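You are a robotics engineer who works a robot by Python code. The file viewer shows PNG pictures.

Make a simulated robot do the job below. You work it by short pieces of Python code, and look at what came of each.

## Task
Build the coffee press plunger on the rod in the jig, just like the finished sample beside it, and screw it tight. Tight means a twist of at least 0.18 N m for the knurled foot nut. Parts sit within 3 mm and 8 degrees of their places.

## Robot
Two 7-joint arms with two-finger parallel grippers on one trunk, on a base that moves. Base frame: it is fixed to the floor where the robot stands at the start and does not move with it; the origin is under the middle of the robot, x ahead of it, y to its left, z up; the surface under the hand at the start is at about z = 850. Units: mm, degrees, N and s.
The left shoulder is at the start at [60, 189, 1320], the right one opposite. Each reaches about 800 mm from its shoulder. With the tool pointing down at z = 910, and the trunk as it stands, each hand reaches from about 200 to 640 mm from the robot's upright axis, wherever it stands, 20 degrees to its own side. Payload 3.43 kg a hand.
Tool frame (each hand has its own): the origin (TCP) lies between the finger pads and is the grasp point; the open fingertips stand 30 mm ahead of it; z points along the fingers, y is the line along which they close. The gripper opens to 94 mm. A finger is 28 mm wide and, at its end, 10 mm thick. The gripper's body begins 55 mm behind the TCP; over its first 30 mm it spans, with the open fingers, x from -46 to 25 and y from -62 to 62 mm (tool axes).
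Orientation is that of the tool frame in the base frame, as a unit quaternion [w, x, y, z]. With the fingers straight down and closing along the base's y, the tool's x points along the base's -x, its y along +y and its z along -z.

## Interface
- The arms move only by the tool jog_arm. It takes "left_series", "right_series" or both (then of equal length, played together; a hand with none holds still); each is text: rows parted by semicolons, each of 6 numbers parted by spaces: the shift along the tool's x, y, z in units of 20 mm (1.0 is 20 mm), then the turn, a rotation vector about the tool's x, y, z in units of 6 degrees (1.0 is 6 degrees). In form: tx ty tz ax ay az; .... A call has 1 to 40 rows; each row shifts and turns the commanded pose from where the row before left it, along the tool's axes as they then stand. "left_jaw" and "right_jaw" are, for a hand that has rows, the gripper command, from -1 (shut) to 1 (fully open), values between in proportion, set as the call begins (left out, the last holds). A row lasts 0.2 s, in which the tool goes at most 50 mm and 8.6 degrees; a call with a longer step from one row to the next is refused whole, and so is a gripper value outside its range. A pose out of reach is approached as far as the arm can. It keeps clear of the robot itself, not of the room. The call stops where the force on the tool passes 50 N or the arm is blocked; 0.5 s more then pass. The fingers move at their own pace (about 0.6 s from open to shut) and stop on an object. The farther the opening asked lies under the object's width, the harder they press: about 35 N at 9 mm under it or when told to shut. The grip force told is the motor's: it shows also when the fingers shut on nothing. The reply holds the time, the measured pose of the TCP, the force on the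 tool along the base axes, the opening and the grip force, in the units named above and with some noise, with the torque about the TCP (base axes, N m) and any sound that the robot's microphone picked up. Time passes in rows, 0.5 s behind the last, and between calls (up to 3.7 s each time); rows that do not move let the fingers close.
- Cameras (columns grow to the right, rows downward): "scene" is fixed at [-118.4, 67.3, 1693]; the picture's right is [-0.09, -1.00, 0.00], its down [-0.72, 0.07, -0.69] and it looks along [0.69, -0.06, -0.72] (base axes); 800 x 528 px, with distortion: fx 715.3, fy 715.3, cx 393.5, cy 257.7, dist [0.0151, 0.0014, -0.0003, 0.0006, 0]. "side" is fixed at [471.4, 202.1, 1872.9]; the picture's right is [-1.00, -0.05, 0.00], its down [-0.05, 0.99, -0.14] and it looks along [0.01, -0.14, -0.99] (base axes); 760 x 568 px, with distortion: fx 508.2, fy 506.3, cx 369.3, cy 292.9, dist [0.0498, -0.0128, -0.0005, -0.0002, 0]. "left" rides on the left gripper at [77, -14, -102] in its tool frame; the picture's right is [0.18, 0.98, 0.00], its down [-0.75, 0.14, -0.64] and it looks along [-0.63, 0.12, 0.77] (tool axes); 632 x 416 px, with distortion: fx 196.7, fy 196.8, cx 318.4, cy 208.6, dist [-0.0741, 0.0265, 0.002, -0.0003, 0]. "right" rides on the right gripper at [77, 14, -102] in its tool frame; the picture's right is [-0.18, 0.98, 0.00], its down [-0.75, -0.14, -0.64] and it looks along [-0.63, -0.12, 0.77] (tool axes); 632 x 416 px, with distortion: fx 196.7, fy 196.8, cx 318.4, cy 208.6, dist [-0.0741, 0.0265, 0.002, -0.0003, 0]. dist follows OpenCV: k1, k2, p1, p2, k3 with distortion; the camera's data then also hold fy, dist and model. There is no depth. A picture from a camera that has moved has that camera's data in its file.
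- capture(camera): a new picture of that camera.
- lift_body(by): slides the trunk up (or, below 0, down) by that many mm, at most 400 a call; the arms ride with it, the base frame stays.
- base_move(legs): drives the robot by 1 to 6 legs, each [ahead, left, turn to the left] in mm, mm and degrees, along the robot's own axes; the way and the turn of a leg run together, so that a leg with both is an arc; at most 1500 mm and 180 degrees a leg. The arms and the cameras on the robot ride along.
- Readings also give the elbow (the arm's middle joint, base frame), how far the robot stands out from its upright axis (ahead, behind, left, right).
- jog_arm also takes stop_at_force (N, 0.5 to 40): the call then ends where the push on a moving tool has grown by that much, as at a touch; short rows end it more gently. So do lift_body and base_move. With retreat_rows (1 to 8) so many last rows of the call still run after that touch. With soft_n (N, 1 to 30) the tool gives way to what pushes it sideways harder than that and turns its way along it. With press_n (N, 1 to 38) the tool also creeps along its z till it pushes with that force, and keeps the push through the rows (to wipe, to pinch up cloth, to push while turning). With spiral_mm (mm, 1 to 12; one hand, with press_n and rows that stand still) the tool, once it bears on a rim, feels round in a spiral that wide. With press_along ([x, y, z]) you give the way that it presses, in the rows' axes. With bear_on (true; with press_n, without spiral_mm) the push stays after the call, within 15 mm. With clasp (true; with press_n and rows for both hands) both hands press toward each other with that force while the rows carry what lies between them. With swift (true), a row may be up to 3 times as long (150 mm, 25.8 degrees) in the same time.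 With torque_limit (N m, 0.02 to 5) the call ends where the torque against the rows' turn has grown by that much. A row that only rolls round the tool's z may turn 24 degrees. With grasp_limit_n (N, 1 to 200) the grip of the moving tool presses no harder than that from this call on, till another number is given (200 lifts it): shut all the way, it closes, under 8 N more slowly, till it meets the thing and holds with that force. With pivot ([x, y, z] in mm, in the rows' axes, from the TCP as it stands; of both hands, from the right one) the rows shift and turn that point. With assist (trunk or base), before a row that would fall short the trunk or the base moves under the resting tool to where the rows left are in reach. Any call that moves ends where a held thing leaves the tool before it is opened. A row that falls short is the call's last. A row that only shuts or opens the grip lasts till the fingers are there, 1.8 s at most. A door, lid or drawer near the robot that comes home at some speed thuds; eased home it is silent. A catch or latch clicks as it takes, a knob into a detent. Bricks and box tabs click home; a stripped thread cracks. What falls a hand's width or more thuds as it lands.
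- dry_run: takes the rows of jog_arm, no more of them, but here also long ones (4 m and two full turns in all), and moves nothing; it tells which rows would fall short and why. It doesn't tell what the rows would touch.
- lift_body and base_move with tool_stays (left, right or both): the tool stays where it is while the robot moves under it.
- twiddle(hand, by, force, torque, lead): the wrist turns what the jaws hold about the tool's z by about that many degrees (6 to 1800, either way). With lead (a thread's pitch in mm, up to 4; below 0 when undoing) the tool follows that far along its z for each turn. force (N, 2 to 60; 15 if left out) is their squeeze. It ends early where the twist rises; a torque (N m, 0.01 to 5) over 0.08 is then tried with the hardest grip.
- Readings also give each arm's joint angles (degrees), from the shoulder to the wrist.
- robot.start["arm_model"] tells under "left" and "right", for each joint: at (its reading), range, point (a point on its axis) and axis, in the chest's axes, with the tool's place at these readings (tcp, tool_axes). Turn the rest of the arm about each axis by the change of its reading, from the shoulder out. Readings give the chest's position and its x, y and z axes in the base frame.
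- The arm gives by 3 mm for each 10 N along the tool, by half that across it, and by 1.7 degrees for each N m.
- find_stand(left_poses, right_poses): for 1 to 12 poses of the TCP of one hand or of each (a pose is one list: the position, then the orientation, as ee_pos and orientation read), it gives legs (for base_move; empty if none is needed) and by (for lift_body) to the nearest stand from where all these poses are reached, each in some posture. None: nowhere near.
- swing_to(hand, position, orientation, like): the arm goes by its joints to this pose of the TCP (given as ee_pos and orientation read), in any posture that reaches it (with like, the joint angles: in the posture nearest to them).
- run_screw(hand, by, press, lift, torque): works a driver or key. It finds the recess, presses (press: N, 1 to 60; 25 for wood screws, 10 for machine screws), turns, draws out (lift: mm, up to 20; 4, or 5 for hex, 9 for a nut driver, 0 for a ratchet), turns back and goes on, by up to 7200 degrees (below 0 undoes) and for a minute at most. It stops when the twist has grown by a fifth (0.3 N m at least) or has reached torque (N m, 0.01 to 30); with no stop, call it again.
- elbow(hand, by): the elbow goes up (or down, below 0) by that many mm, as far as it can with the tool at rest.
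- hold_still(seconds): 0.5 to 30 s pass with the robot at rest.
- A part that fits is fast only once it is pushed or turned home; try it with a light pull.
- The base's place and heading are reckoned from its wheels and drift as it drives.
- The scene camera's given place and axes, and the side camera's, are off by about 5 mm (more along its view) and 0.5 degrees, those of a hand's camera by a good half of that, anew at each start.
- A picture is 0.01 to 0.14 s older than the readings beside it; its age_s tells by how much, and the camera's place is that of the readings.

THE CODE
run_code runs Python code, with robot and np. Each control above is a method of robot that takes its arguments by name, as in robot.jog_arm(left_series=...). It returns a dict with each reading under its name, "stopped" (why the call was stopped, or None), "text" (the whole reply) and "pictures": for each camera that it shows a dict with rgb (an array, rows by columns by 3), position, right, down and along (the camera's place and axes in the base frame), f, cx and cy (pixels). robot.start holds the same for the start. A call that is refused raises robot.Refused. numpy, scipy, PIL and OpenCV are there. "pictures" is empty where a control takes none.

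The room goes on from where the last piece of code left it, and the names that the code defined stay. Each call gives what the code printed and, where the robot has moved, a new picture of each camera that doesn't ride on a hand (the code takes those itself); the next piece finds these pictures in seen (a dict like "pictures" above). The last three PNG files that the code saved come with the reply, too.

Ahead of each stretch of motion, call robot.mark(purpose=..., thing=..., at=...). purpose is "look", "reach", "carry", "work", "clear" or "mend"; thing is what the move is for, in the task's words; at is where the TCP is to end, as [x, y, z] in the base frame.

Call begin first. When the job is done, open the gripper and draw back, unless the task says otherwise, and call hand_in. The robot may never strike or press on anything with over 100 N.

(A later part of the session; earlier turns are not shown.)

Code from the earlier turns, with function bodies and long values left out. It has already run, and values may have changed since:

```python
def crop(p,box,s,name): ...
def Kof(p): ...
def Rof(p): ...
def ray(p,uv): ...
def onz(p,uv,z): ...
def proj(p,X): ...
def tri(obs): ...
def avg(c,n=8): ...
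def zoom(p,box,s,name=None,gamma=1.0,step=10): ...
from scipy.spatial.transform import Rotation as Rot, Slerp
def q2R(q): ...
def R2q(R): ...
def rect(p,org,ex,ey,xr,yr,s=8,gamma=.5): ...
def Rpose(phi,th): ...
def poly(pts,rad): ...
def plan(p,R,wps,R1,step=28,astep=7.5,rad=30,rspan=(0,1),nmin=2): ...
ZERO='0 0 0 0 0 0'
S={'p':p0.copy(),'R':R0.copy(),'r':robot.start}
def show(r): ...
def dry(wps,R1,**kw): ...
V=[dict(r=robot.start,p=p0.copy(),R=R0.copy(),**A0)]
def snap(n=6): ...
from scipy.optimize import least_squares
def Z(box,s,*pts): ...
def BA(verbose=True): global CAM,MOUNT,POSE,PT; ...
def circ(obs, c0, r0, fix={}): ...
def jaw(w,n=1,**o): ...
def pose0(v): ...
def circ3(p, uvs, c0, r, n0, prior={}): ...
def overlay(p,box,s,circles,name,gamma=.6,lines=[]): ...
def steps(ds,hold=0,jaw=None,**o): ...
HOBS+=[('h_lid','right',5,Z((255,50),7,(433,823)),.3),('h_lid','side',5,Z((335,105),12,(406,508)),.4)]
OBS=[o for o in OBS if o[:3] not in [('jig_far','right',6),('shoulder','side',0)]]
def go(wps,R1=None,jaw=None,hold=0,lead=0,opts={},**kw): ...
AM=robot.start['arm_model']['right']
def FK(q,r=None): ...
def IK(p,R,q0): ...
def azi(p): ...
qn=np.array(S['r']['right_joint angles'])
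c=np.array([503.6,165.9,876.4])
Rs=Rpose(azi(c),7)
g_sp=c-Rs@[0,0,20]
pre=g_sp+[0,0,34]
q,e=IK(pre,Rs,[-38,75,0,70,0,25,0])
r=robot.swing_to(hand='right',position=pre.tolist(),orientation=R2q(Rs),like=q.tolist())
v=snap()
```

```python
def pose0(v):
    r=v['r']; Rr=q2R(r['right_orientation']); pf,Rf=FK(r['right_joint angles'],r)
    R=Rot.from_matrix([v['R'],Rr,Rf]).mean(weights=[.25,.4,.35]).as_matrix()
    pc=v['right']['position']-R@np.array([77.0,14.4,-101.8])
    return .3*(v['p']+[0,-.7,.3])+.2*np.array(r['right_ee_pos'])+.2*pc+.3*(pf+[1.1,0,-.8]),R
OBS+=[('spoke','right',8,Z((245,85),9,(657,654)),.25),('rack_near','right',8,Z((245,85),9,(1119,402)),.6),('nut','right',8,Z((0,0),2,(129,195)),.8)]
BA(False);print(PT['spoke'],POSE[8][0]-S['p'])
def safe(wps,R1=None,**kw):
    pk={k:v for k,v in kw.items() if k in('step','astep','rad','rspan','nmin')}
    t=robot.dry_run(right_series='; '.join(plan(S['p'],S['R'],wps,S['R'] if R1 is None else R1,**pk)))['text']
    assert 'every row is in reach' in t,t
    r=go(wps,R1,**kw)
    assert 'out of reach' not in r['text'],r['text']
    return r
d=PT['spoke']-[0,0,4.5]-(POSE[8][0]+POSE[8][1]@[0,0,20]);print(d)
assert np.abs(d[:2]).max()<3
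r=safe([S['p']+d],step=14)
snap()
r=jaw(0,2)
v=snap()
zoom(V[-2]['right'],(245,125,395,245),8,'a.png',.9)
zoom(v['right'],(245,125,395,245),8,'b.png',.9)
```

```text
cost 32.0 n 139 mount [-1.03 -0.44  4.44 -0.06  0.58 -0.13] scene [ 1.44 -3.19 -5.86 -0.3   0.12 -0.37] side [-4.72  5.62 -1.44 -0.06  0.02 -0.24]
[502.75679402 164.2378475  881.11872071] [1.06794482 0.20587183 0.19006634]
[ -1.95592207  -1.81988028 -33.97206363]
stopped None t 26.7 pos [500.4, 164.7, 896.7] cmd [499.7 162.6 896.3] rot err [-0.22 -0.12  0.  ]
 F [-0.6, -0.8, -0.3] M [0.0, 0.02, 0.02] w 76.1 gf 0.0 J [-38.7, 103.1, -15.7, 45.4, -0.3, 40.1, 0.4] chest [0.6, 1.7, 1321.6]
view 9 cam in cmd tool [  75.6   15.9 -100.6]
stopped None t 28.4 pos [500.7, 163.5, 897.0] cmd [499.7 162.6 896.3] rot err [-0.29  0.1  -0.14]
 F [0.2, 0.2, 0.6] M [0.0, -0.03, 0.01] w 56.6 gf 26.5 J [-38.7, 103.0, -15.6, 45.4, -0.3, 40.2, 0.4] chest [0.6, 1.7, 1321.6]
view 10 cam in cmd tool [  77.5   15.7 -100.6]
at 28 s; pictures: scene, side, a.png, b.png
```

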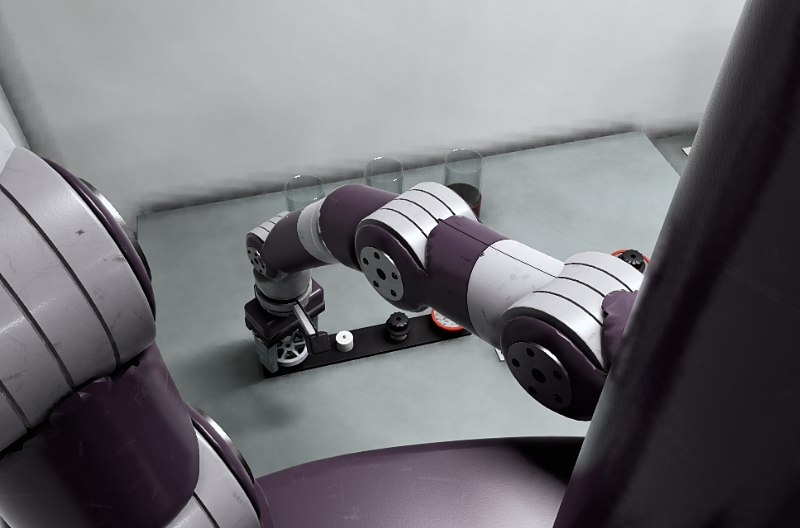

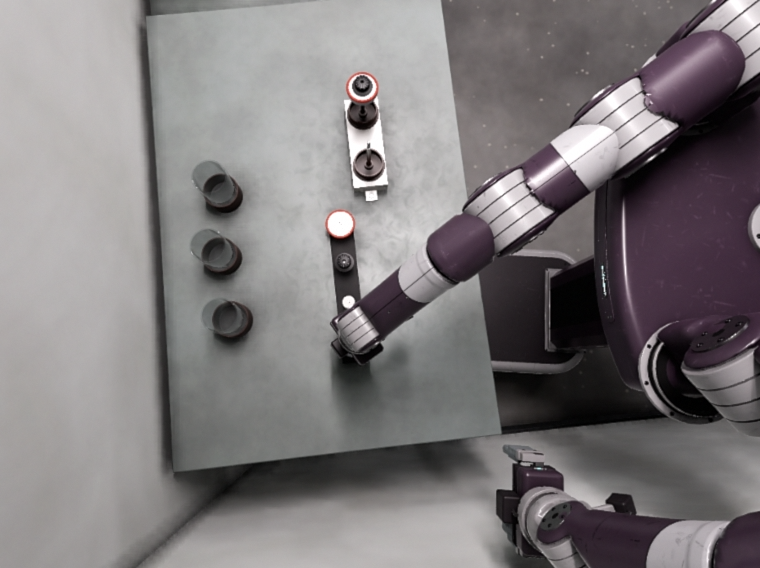

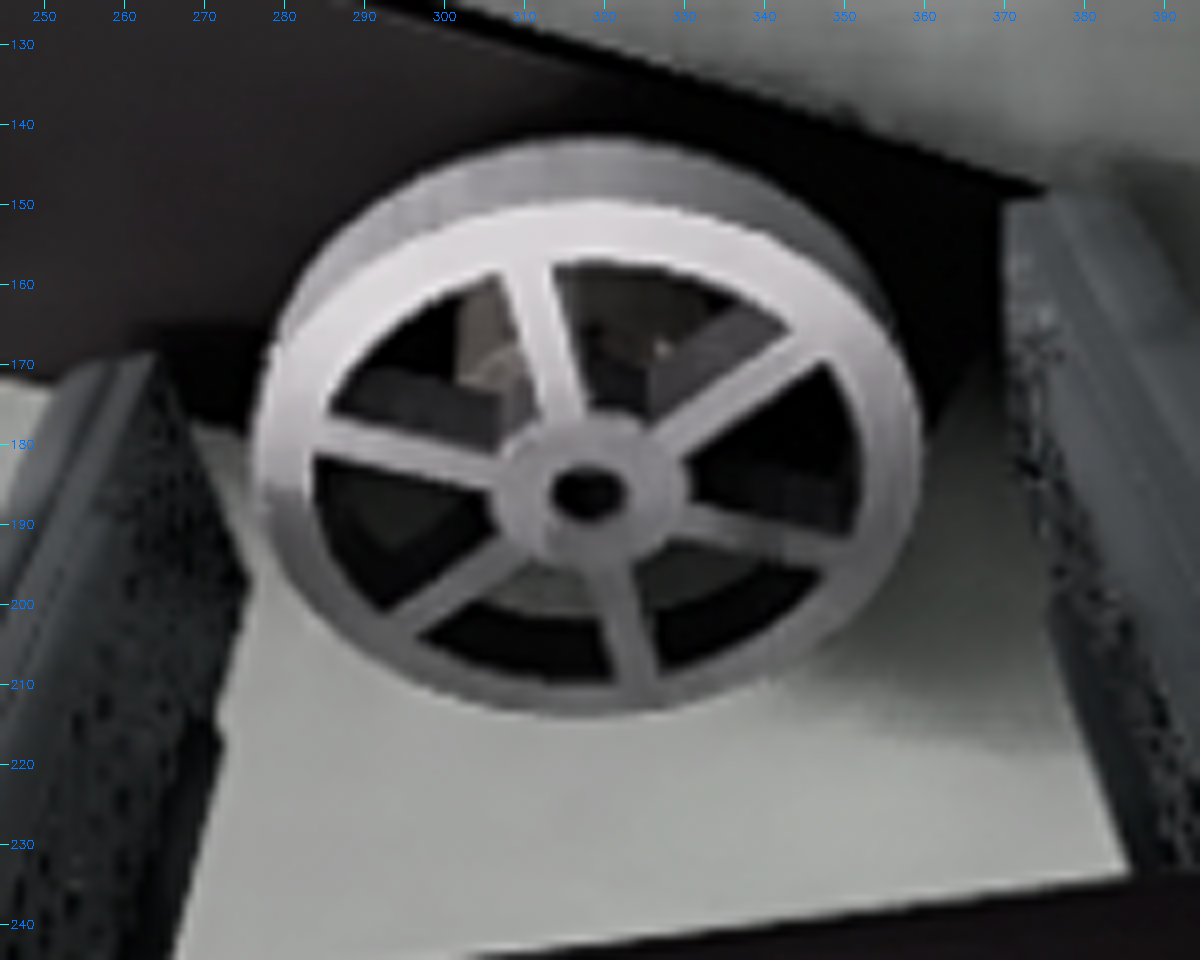

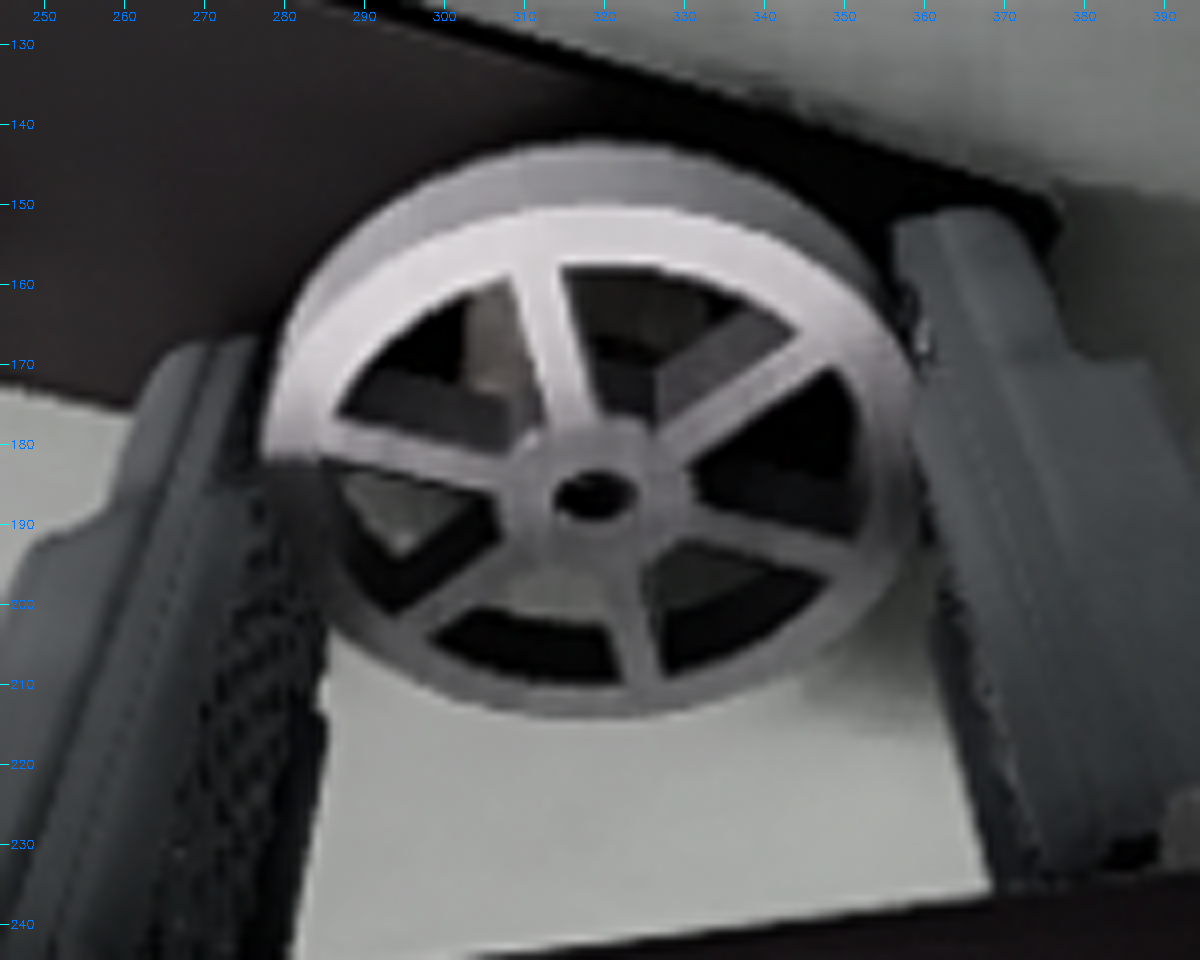

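```python
OBS+=[('spoke','right',9,Z((245,125),8,(589,494)),.25)]
sp_t=np.array([-0.5,-.2,15.5])
Rr=Rpose(azi(PT['tip']),7)
hov=PT['tip']+[0,.7,9+9]-Rr@sp_t
robot.mark(purpose='carry',thing='spoked plate',at=(hov-[0,0,29]).tolist())
r=safe([S['p']+[0,0,60],hov+[2,110,24],hov+[0,0,22],hov],Rr,step=38,rad=[42,70,22],rspan=(.08,.96))
v=snap()
zoom(v['right'],(0,0,632,416),2,'a.png',.7,50)
zoom(v['right'],(245,55,395,225),7,'b.png',.7)
zoom(v['scene'],(490,220,640,380),7,'c.png',.7)
```

```text
stopped None t 32.5 pos [489.7, -192.8, 1031.5] cmd [ 489.2 -191.4 1031.4] rot err [-0.2   0.12  0.06]
 F [0.6, -0.2, -0.8] M [0.02, 0.0, 0.0] w 56.6 gf 26.5 J [0.5, 55.5, -1.9, 106.6, -0.7, 12.9, 0.6] chest [3.2, 0.5, 1322.0]
view 11 cam in cmd tool [  76.7   12.6 -101.2]
at 32 s; pictures: scene, side, a.png, b.png, c.png
```

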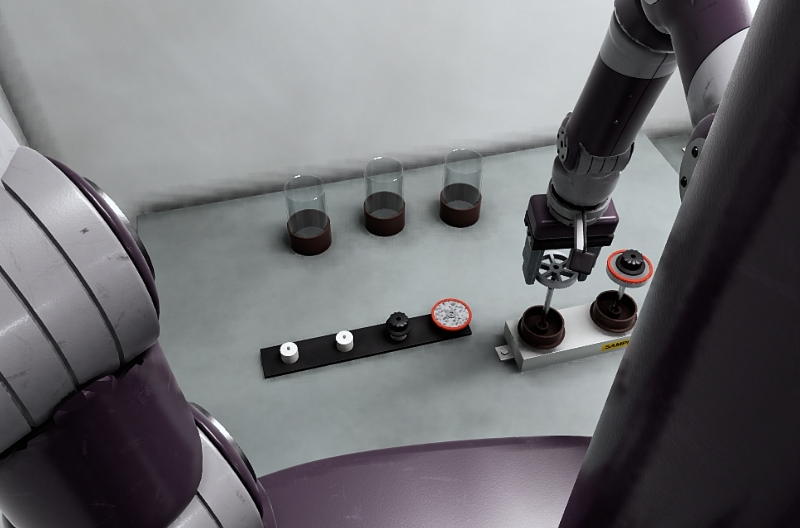

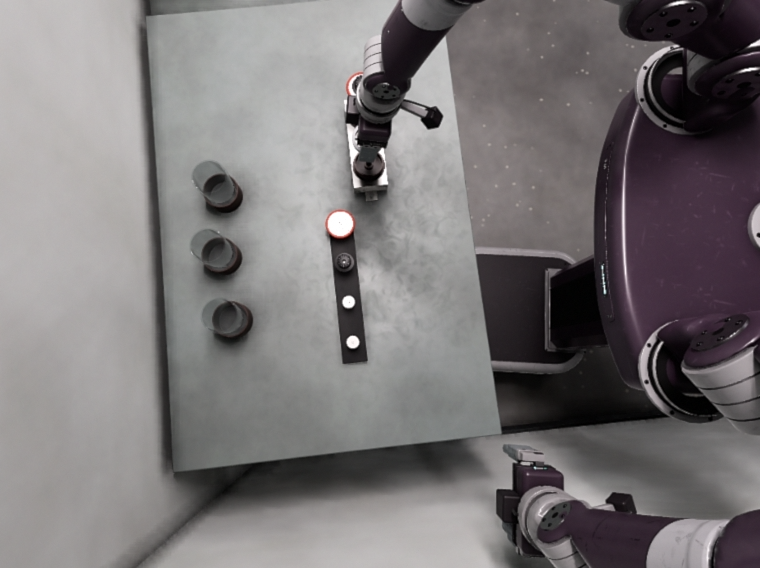

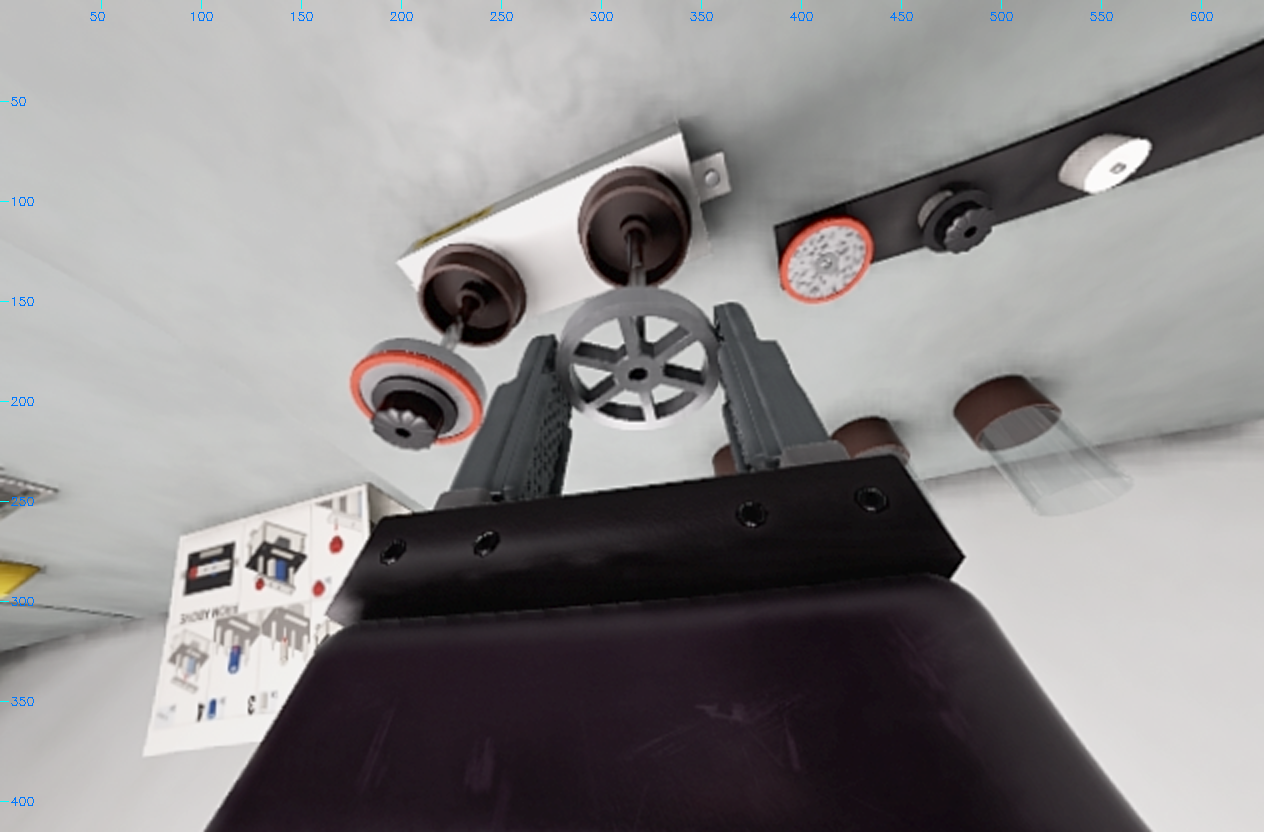

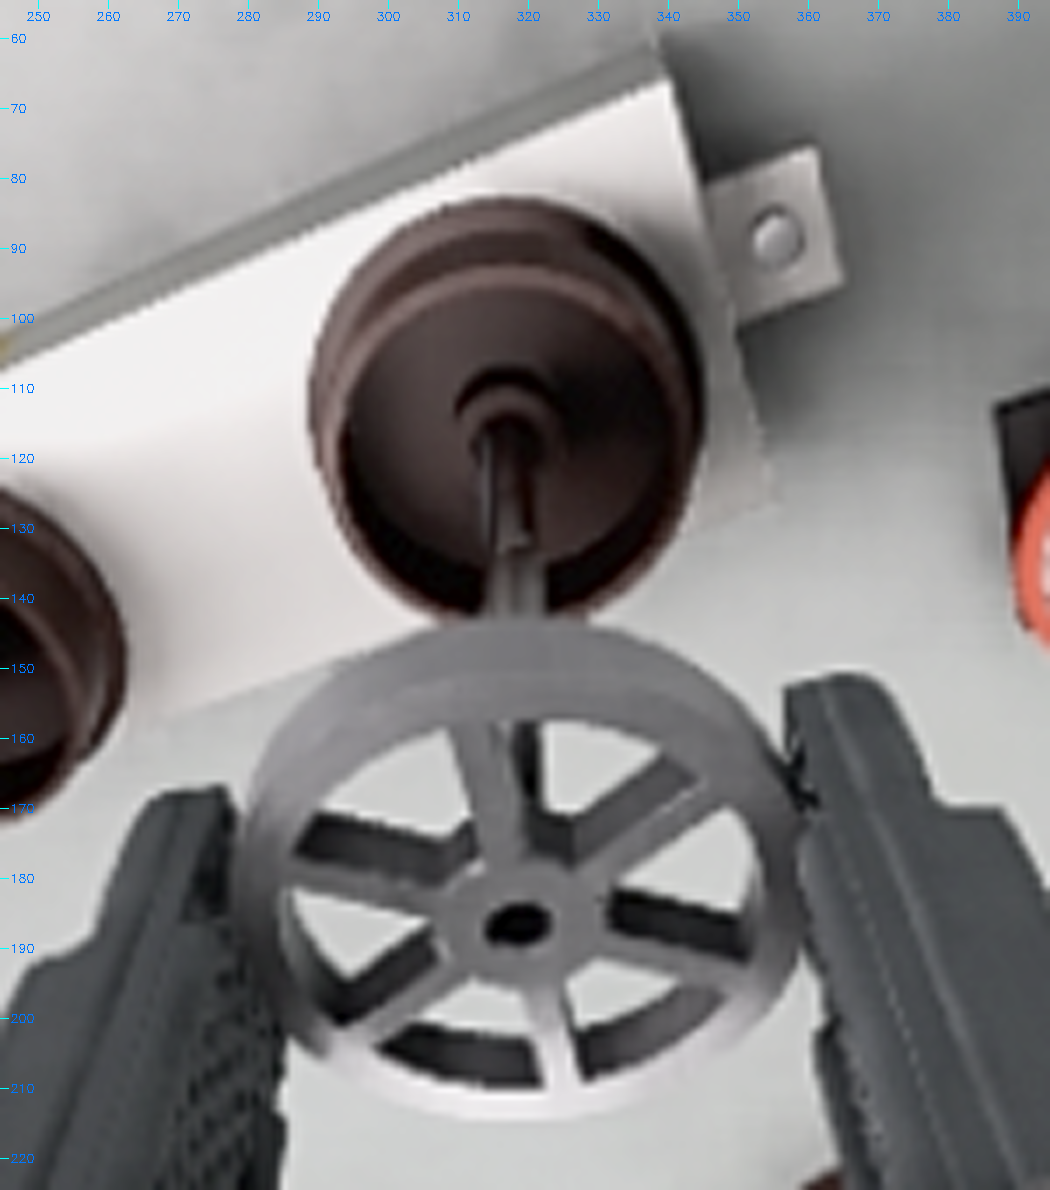

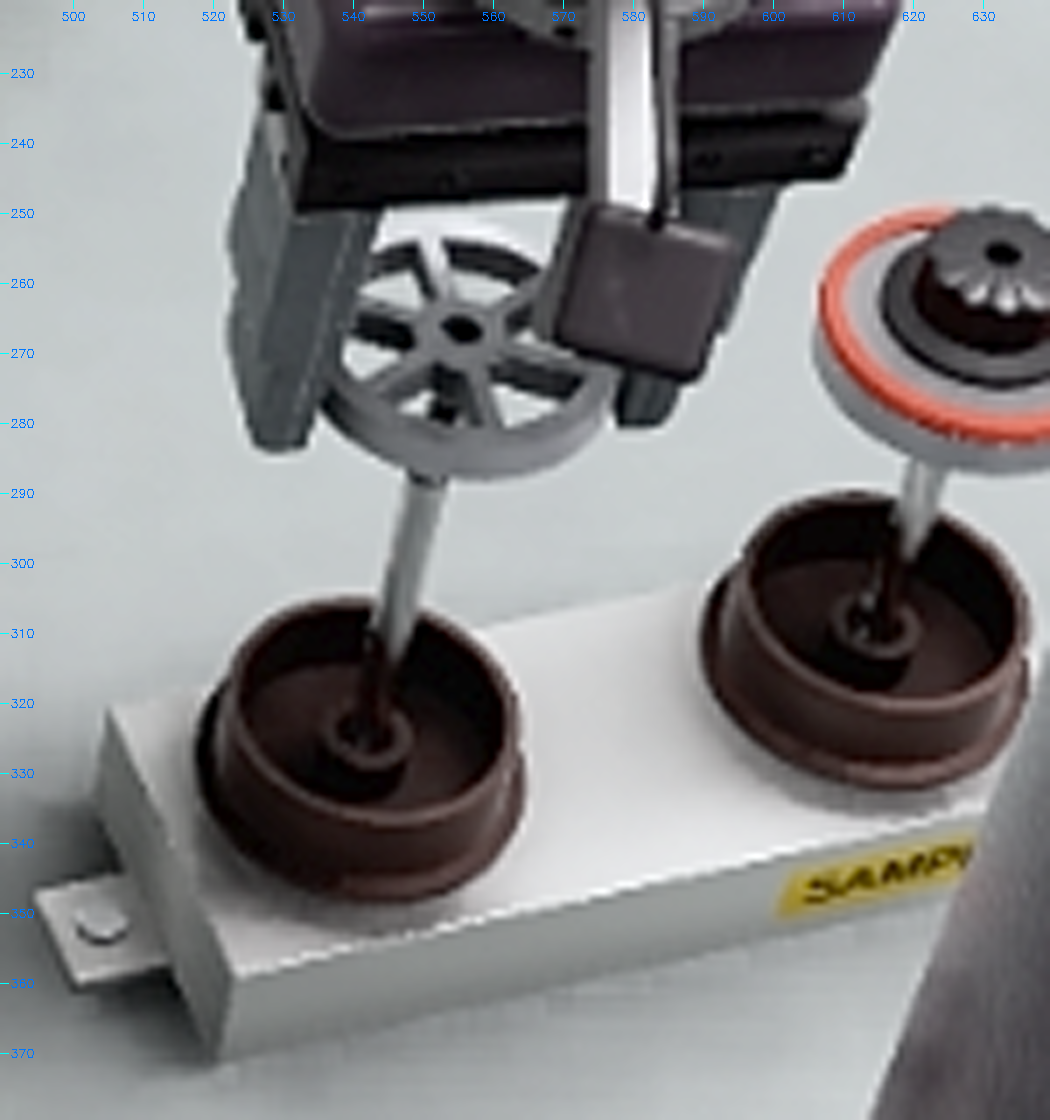

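```python
zoom(v['right'],(165,115,275,235),9,'a.png',.7)
zoom(v['right'],(375,75,515,160),9,'b.png',.7)
zoom(v['side'],(340,105,400,190),13,'c.png',.9)
```

```text
at 32 s; pictures: a.png, b.png, c.png
```

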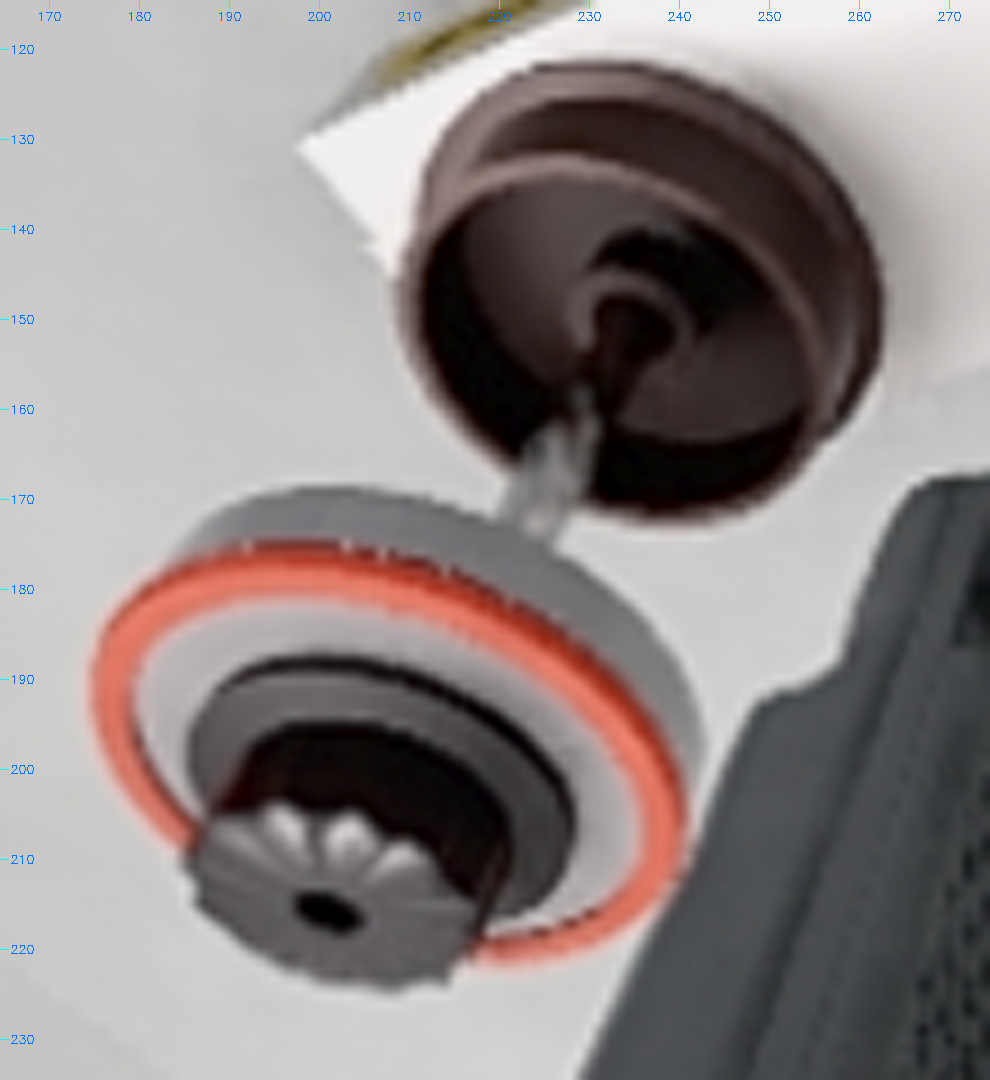

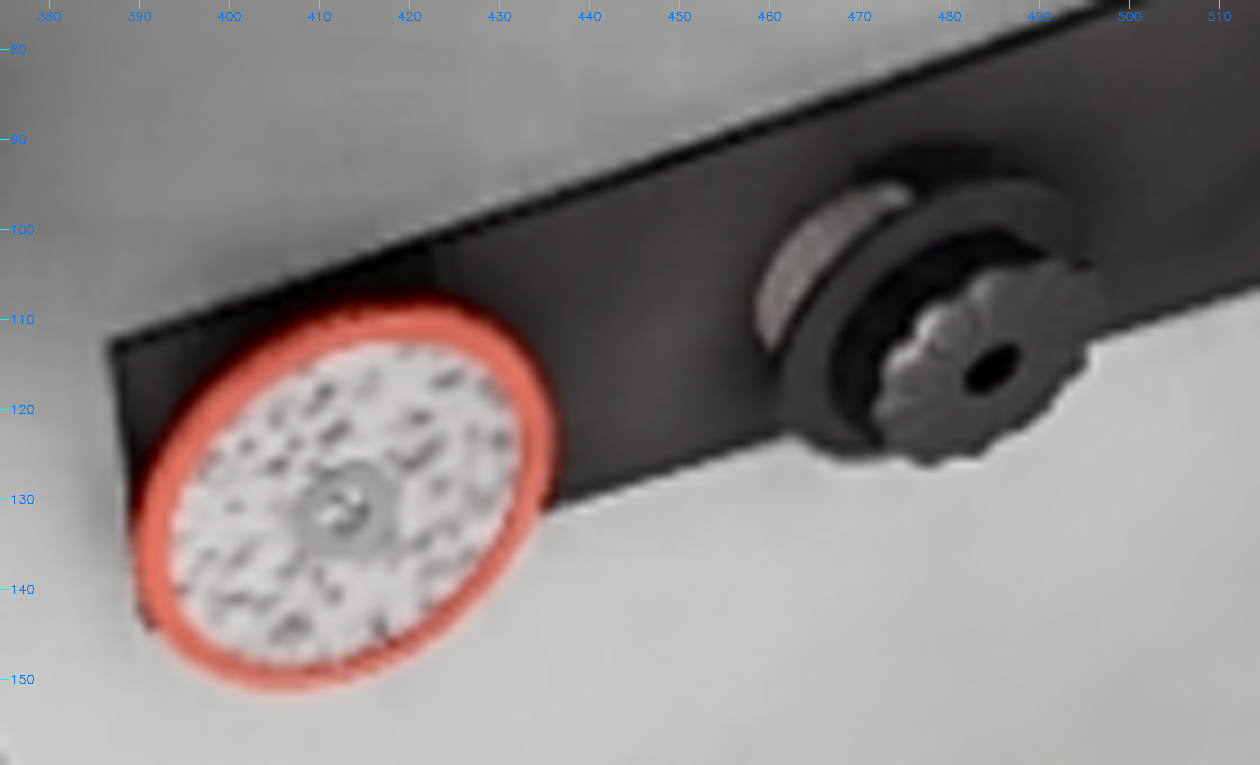

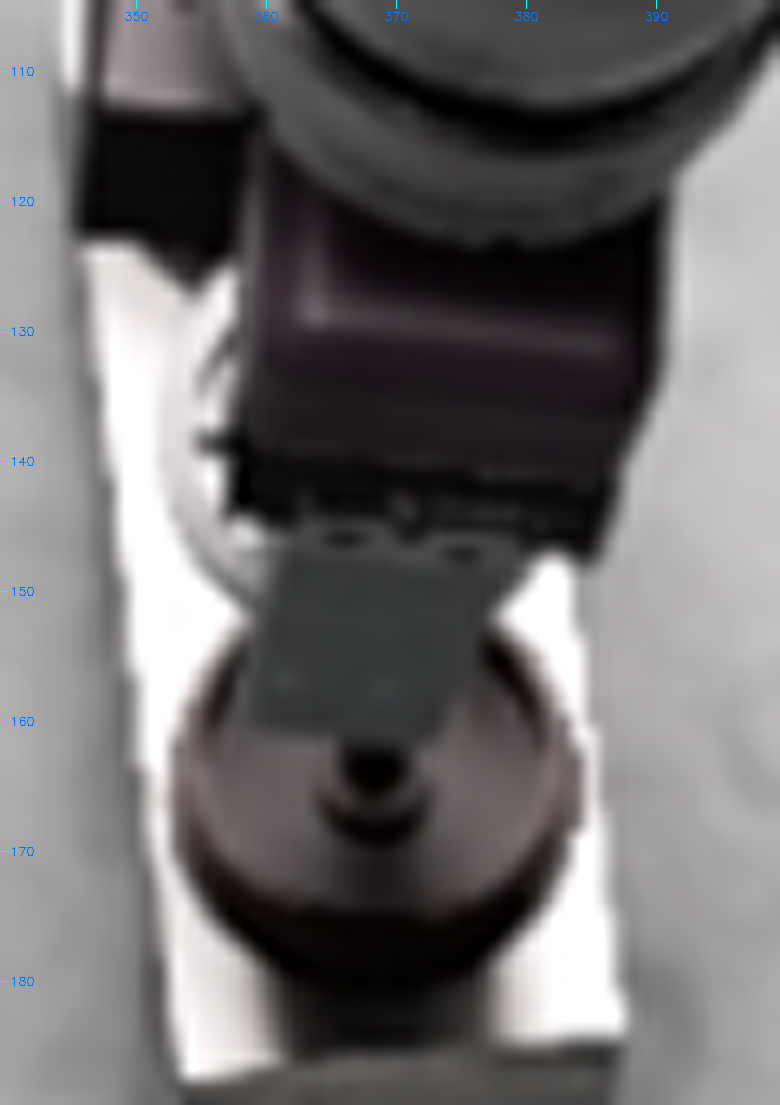

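```python
b=(245,55)
OBS+=[('bolt','right',11,Z(b,7,(778,239)),.4),('jig_near','right',11,Z(b,7,(668,77)),.5),('jig_far','right',11,Z(b,7,(783,503)),.8),('rack_nr','right',11,Z(b,7,(993,414)),.7),
('snut','right',11,Z((165,115),9,(328,912)),.3),('mesh','right',11,Z((375,75),9,(347,512)),.4),('nut','right',11,Z((375,75),9,(992,371)),.3),('snut','scene',11,Z((490,220),7,(1002,254)),.3)]
HOBS+=[('h_sp','right',11,Z(b,7,(518,925)),.25),('h_sp','scene',11,Z((490,220),7,(461,327)),.25)]
BA()
def held_rim(p,uvs,c0,r):
    return circ3(p,uvs,c0,r,np.array([0,0,1.]))
# radius of the top rim from the view just before the grip, then the held place from it
t9=Z((245,125),8,(250,470),(275,365),(350,282),(470,219),(600,198),(740,224),(850,295),(915,400),(918,500),(870,600),(770,678),(600,716),(450,697),(330,630),(270,555))
t10=Z((245,125),8,(262,430),(285,362),(360,283),(480,222),(610,203),(750,229),(855,297),(912,380),(870,606),(775,682),(605,719),(455,699),(340,634))
c9=circ([(CAM['right',9],t9)],PT['spoke'],29,{2:(PT['spoke'][2],.01)});print(c9,PT['spoke'])
print('at pick, in tool',POSE[9][1].T@(PT['spoke']-POSE[9][0]))
pp,R=POSE[11];h=pp+R@PT['h_sp'];print('hole',h,'tip-hole',PT['tip']-h)
print('rim10',held_rim(CAM['right',11],t10,h,c9[0][3]))
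overlay(CAM['right',11],(265,125,375,225),11,[(h,3.5),(h,28.8),(h-[0,0,9],28.8),(PT['shoulder'],4),(PT['tip'],3),(PT['shoulder']-[0,0,25],4)],'a.png',.7)
overlay(CAM['side',11],(340,115,400,170),14,[(h,28.8),(h-[0,0,9],28.8)],'b.png',1)
overlay(CAM['scene',11],(525,240,590,305),14,[(h,3.5),(h,28.8),(h-[0,0,9],28.8),(PT['shoulder']-[0,0,15],4)],'c.png',.8)
```

```text
cost 41.9 n 158 mount [-1.21 -0.39  4.   -0.06  0.44 -0.14] scene [-2.38 -5.15 -9.44 -0.38  0.38 -0.41] side [-4.35  5.67 -2.09 -0.03 -0.03 -0.22]
  base [ 490.8 -192.4  884.6] [0.7 0.4 0.9]
  bolt [ 482.7 -141.5  856. ] [0.7 0.4 0.7]
  jig_far [ 519.8 -147.5  878.6] [0.8 0.4 0.9]
  jig_near [ 450.7 -159.4  878.5] [0.7 0.4 0.8]
  lid [515.5  85.3 887.9] [0.6 0.4 0.5]
  mesh [542.4 -72.3 875.5] [0.6 0.4 0.5]
  nut [529.2   6.6 889.1] [0.5 0.4 0.4]
  rack_far [520.4 207.  853.2] [1.2 0.8 2. ]
  rack_near [471.5 198.6 853.9] [0.6 0.7 1. ]
  rack_nr [ 523.1 -101.   852.2] [1.  0.6 1. ]
  shoulder [ 490.8 -192.4  977.7] [0.8 0.4 0.6]
  snut [ 509.6 -301.6 1008.4] [0.8 0.6 0.6]
  spoke [502.2 163.8 881.1] [0.5 0.5 0.6]
  tip [ 490.9 -192.4  998.1] [0.7 0.4 0.6]
  h_lid [ 9.9 -0.2 26.1] [0.4 0.2 0.7]
  h_sp [ 0.7 -0.4 14.7] [2.1 0.5 3.1]
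  view 0 true-cmd [ 1.09  0.06 -0.35] [-0.04 -0.13  0.05]
  view 1 true-cmd [-0.71 -1.74 -1.51] [-0.16  0.06 -0.19]
  view 2 true-cmd [ 0.16 -0.89  0.73] [-0.09  0.02 -0.16]
  view 3 true-cmd [-0.39 -0.88  0.27] [-0.03  0.15 -0.02]
  view 4 true-cmd [-0.44 -1.1   0.65] [-0.09  0.12 -0.11]
  view 5 true-cmd [ 0.16 -0.96 -0.47] [-0.1   0.18 -0.06]
  view 6 true-cmd [-0.14 -0.95  0.44] [-0.06  0.12 -0.19]
  view 8 true-cmd [ 0.78 -0.02 -0.21] [-0.13 -0.12 -0.03]
  view 9 true-cmd [0.87 0.98 0.38] [-0.13 -0.11 -0.03]
  view 11 true-cmd [ 0.79 -1.05  0.9 ] [-0.12  0.18  0.12]
(array([502.54, 163.99, 881.07,  29.07]), 0.17) [502.1654948  163.8253679  881.07209437]
at pick, in tool [ 0.51825325 -0.70046996 15.6427033 ]
hole [ 491.07408674 -192.85364607 1017.59454759] tip-hole [ -0.16929066   0.41655861 -19.50177241]
rim10 (array([ 492.49, -192.85, 1016.33]), array([-0.3 , -0.38]), np.float64(0.17))
at 32 s; pictures: a.png, b.png, c.png
```

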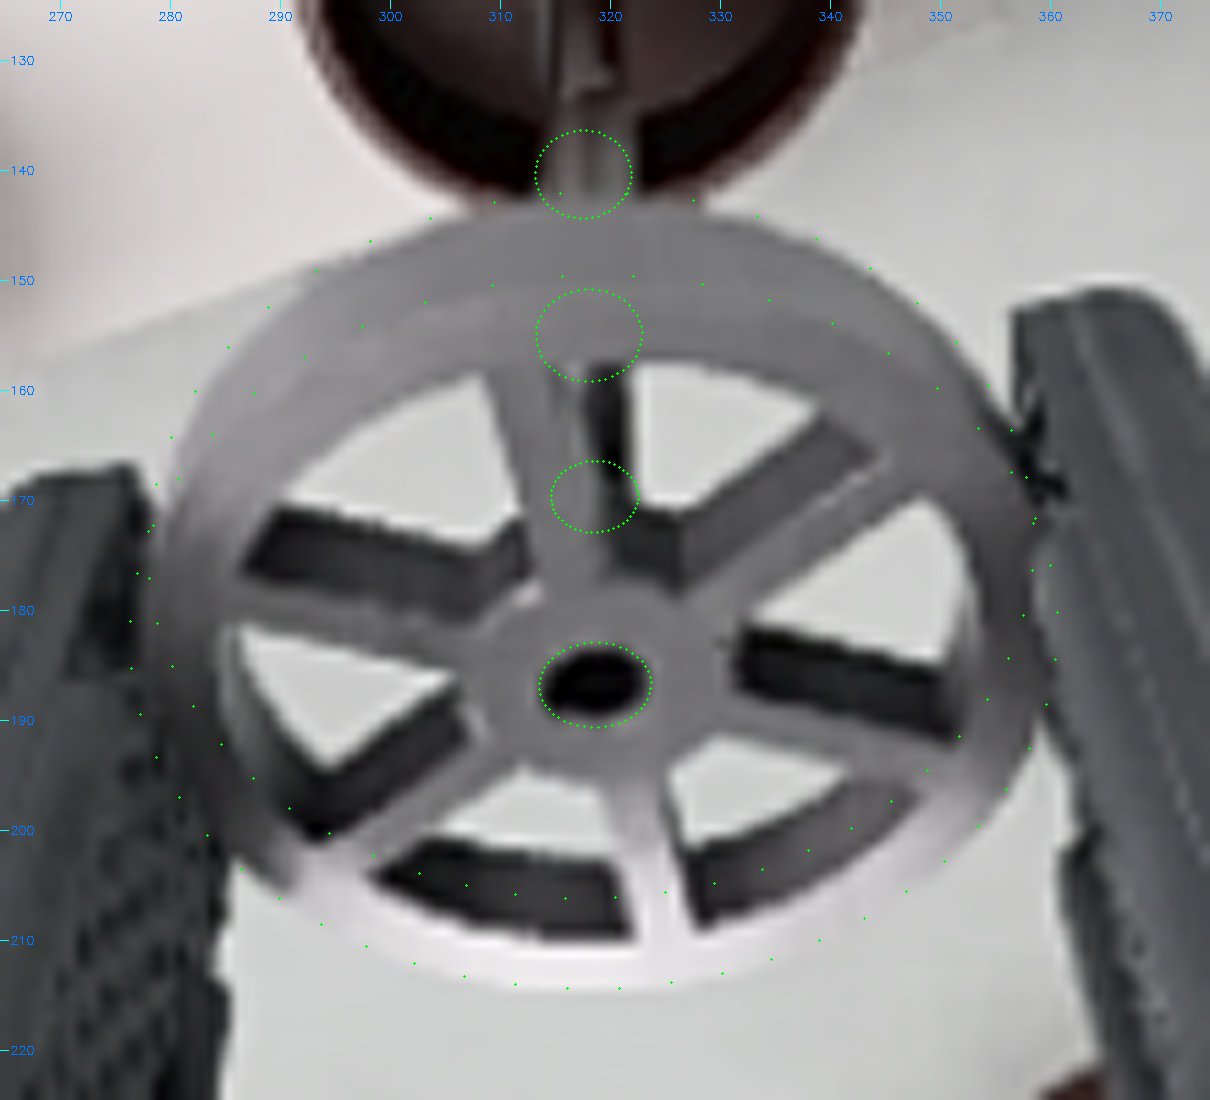

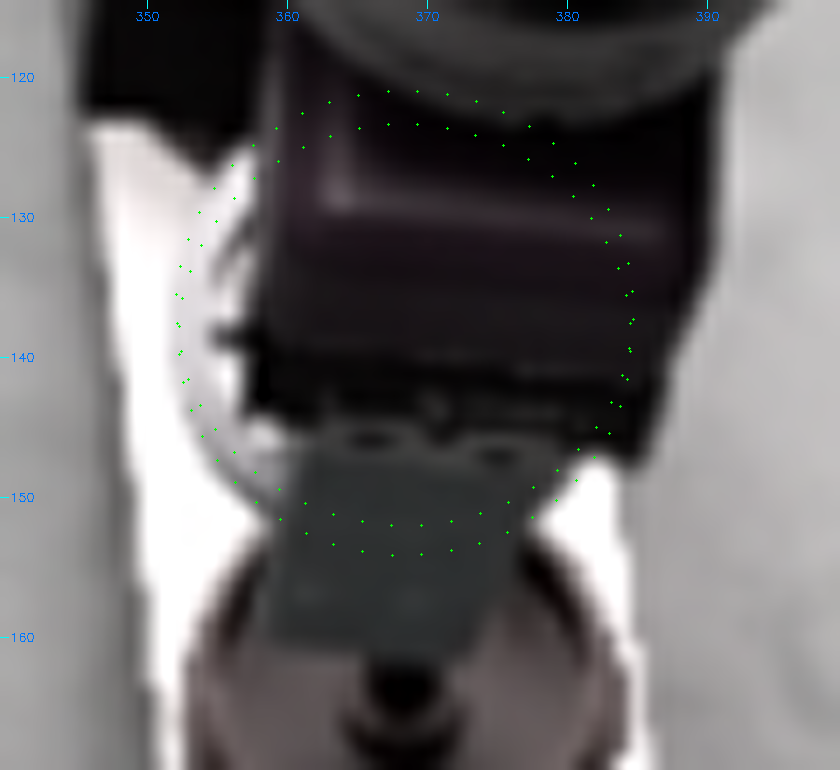

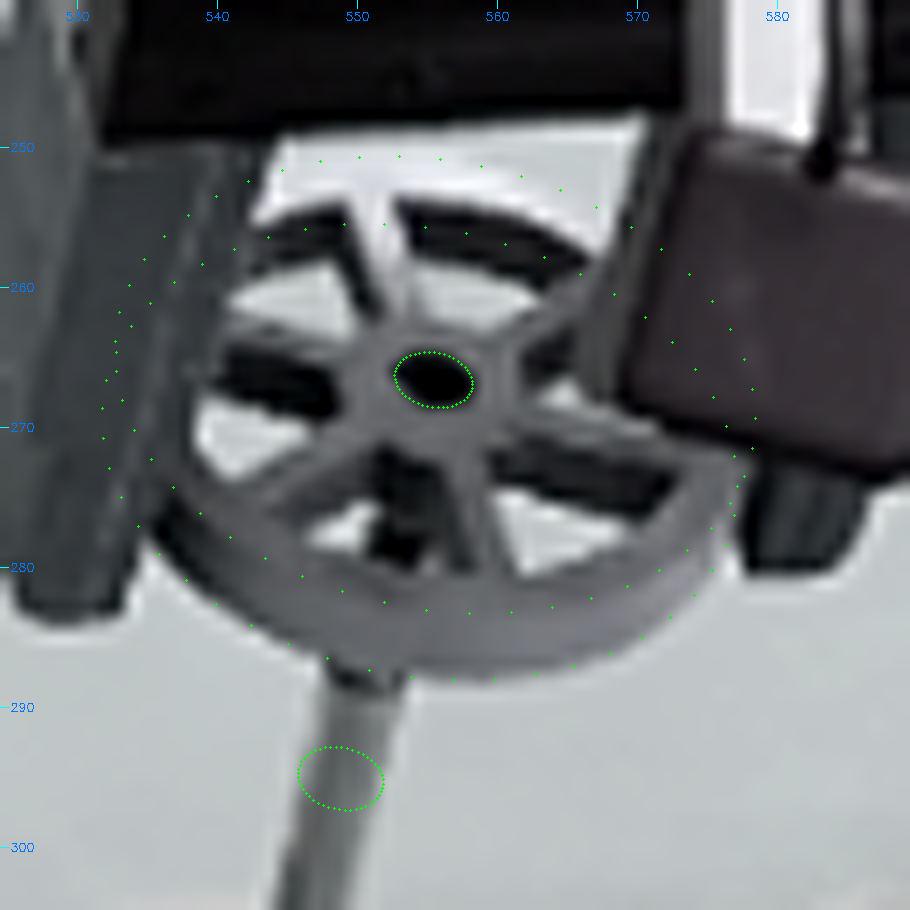

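```python
z_h=S['p'][2]
ds=[[-.4,.25,-2.5],[-.3,.2,-3]]+[[0,0,-d] for d in [2.5,1.5,1.5,1.5,2,3,3.5,3.5,2.5,1.5,1.2,1.2,1.2,1.2]]
r=steps(ds,stop_at_force=2.5)
print(np.cumsum([d[2] for d in ds]))
v=snap()
zoom(v['right'],(265,125,375,225),10,'a.png',.7)
zoom(v['scene'],(510,235,660,325),9,'b.png',.8)
```

```text
stopped stopped in row 15 (right hand): the force on the tool changed by as much as was asked; the commanded pose now lies on the row's line, as far along as the tool got t 35.9 pos [489.1, -193.0, 1002.4] cmd [ 488.5 -191.   998.1] rot err [-0.2   0.12  0.06]
 F [0.3, 0.1, -0.5] M [-0.01, 0.0, -0.01] w 56.6 gf 26.5 J [0.5, 59.5, -0.5, 104.2, -0.8, 10.1, 0.8] chest [3.4, 0.4, 1322.0]
time: 35.9
left_ee_pos: [253.2, 366.1, 1135.5]
left_orientation: [-0.001, -0.001, 1.0, -0.001]
left_force: [-0.1, -0.6, -0.7]
left_moment: [0.04, 0.0, -0.04]
left_grip_width: 93.7
left_gripper_force: 0.0
left_joint angles: [42.8, 7.4, 29.3, 124.8, 0.0, 18.5, -42.9]
left_elbow: [163.6, 285.9, 1586.0]
right_ee_pos: [489.1, -193.0, 1002.4]
right_orientation: [0.06, 0.004, 0.998, -0.002]
right_force: 
[ -2.5  -5.5  -8.   -9.5 -11.  -12.5 -14.5 -17.5 -21.  -24.5 -27.  -28.5
 -29.7 -30.9 -32.1 -33.3]
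view 12 cam in cmd tool [  77.9   13.8 -105.9]
at 36 s; pictures: scene, side, a.png, b.png
```

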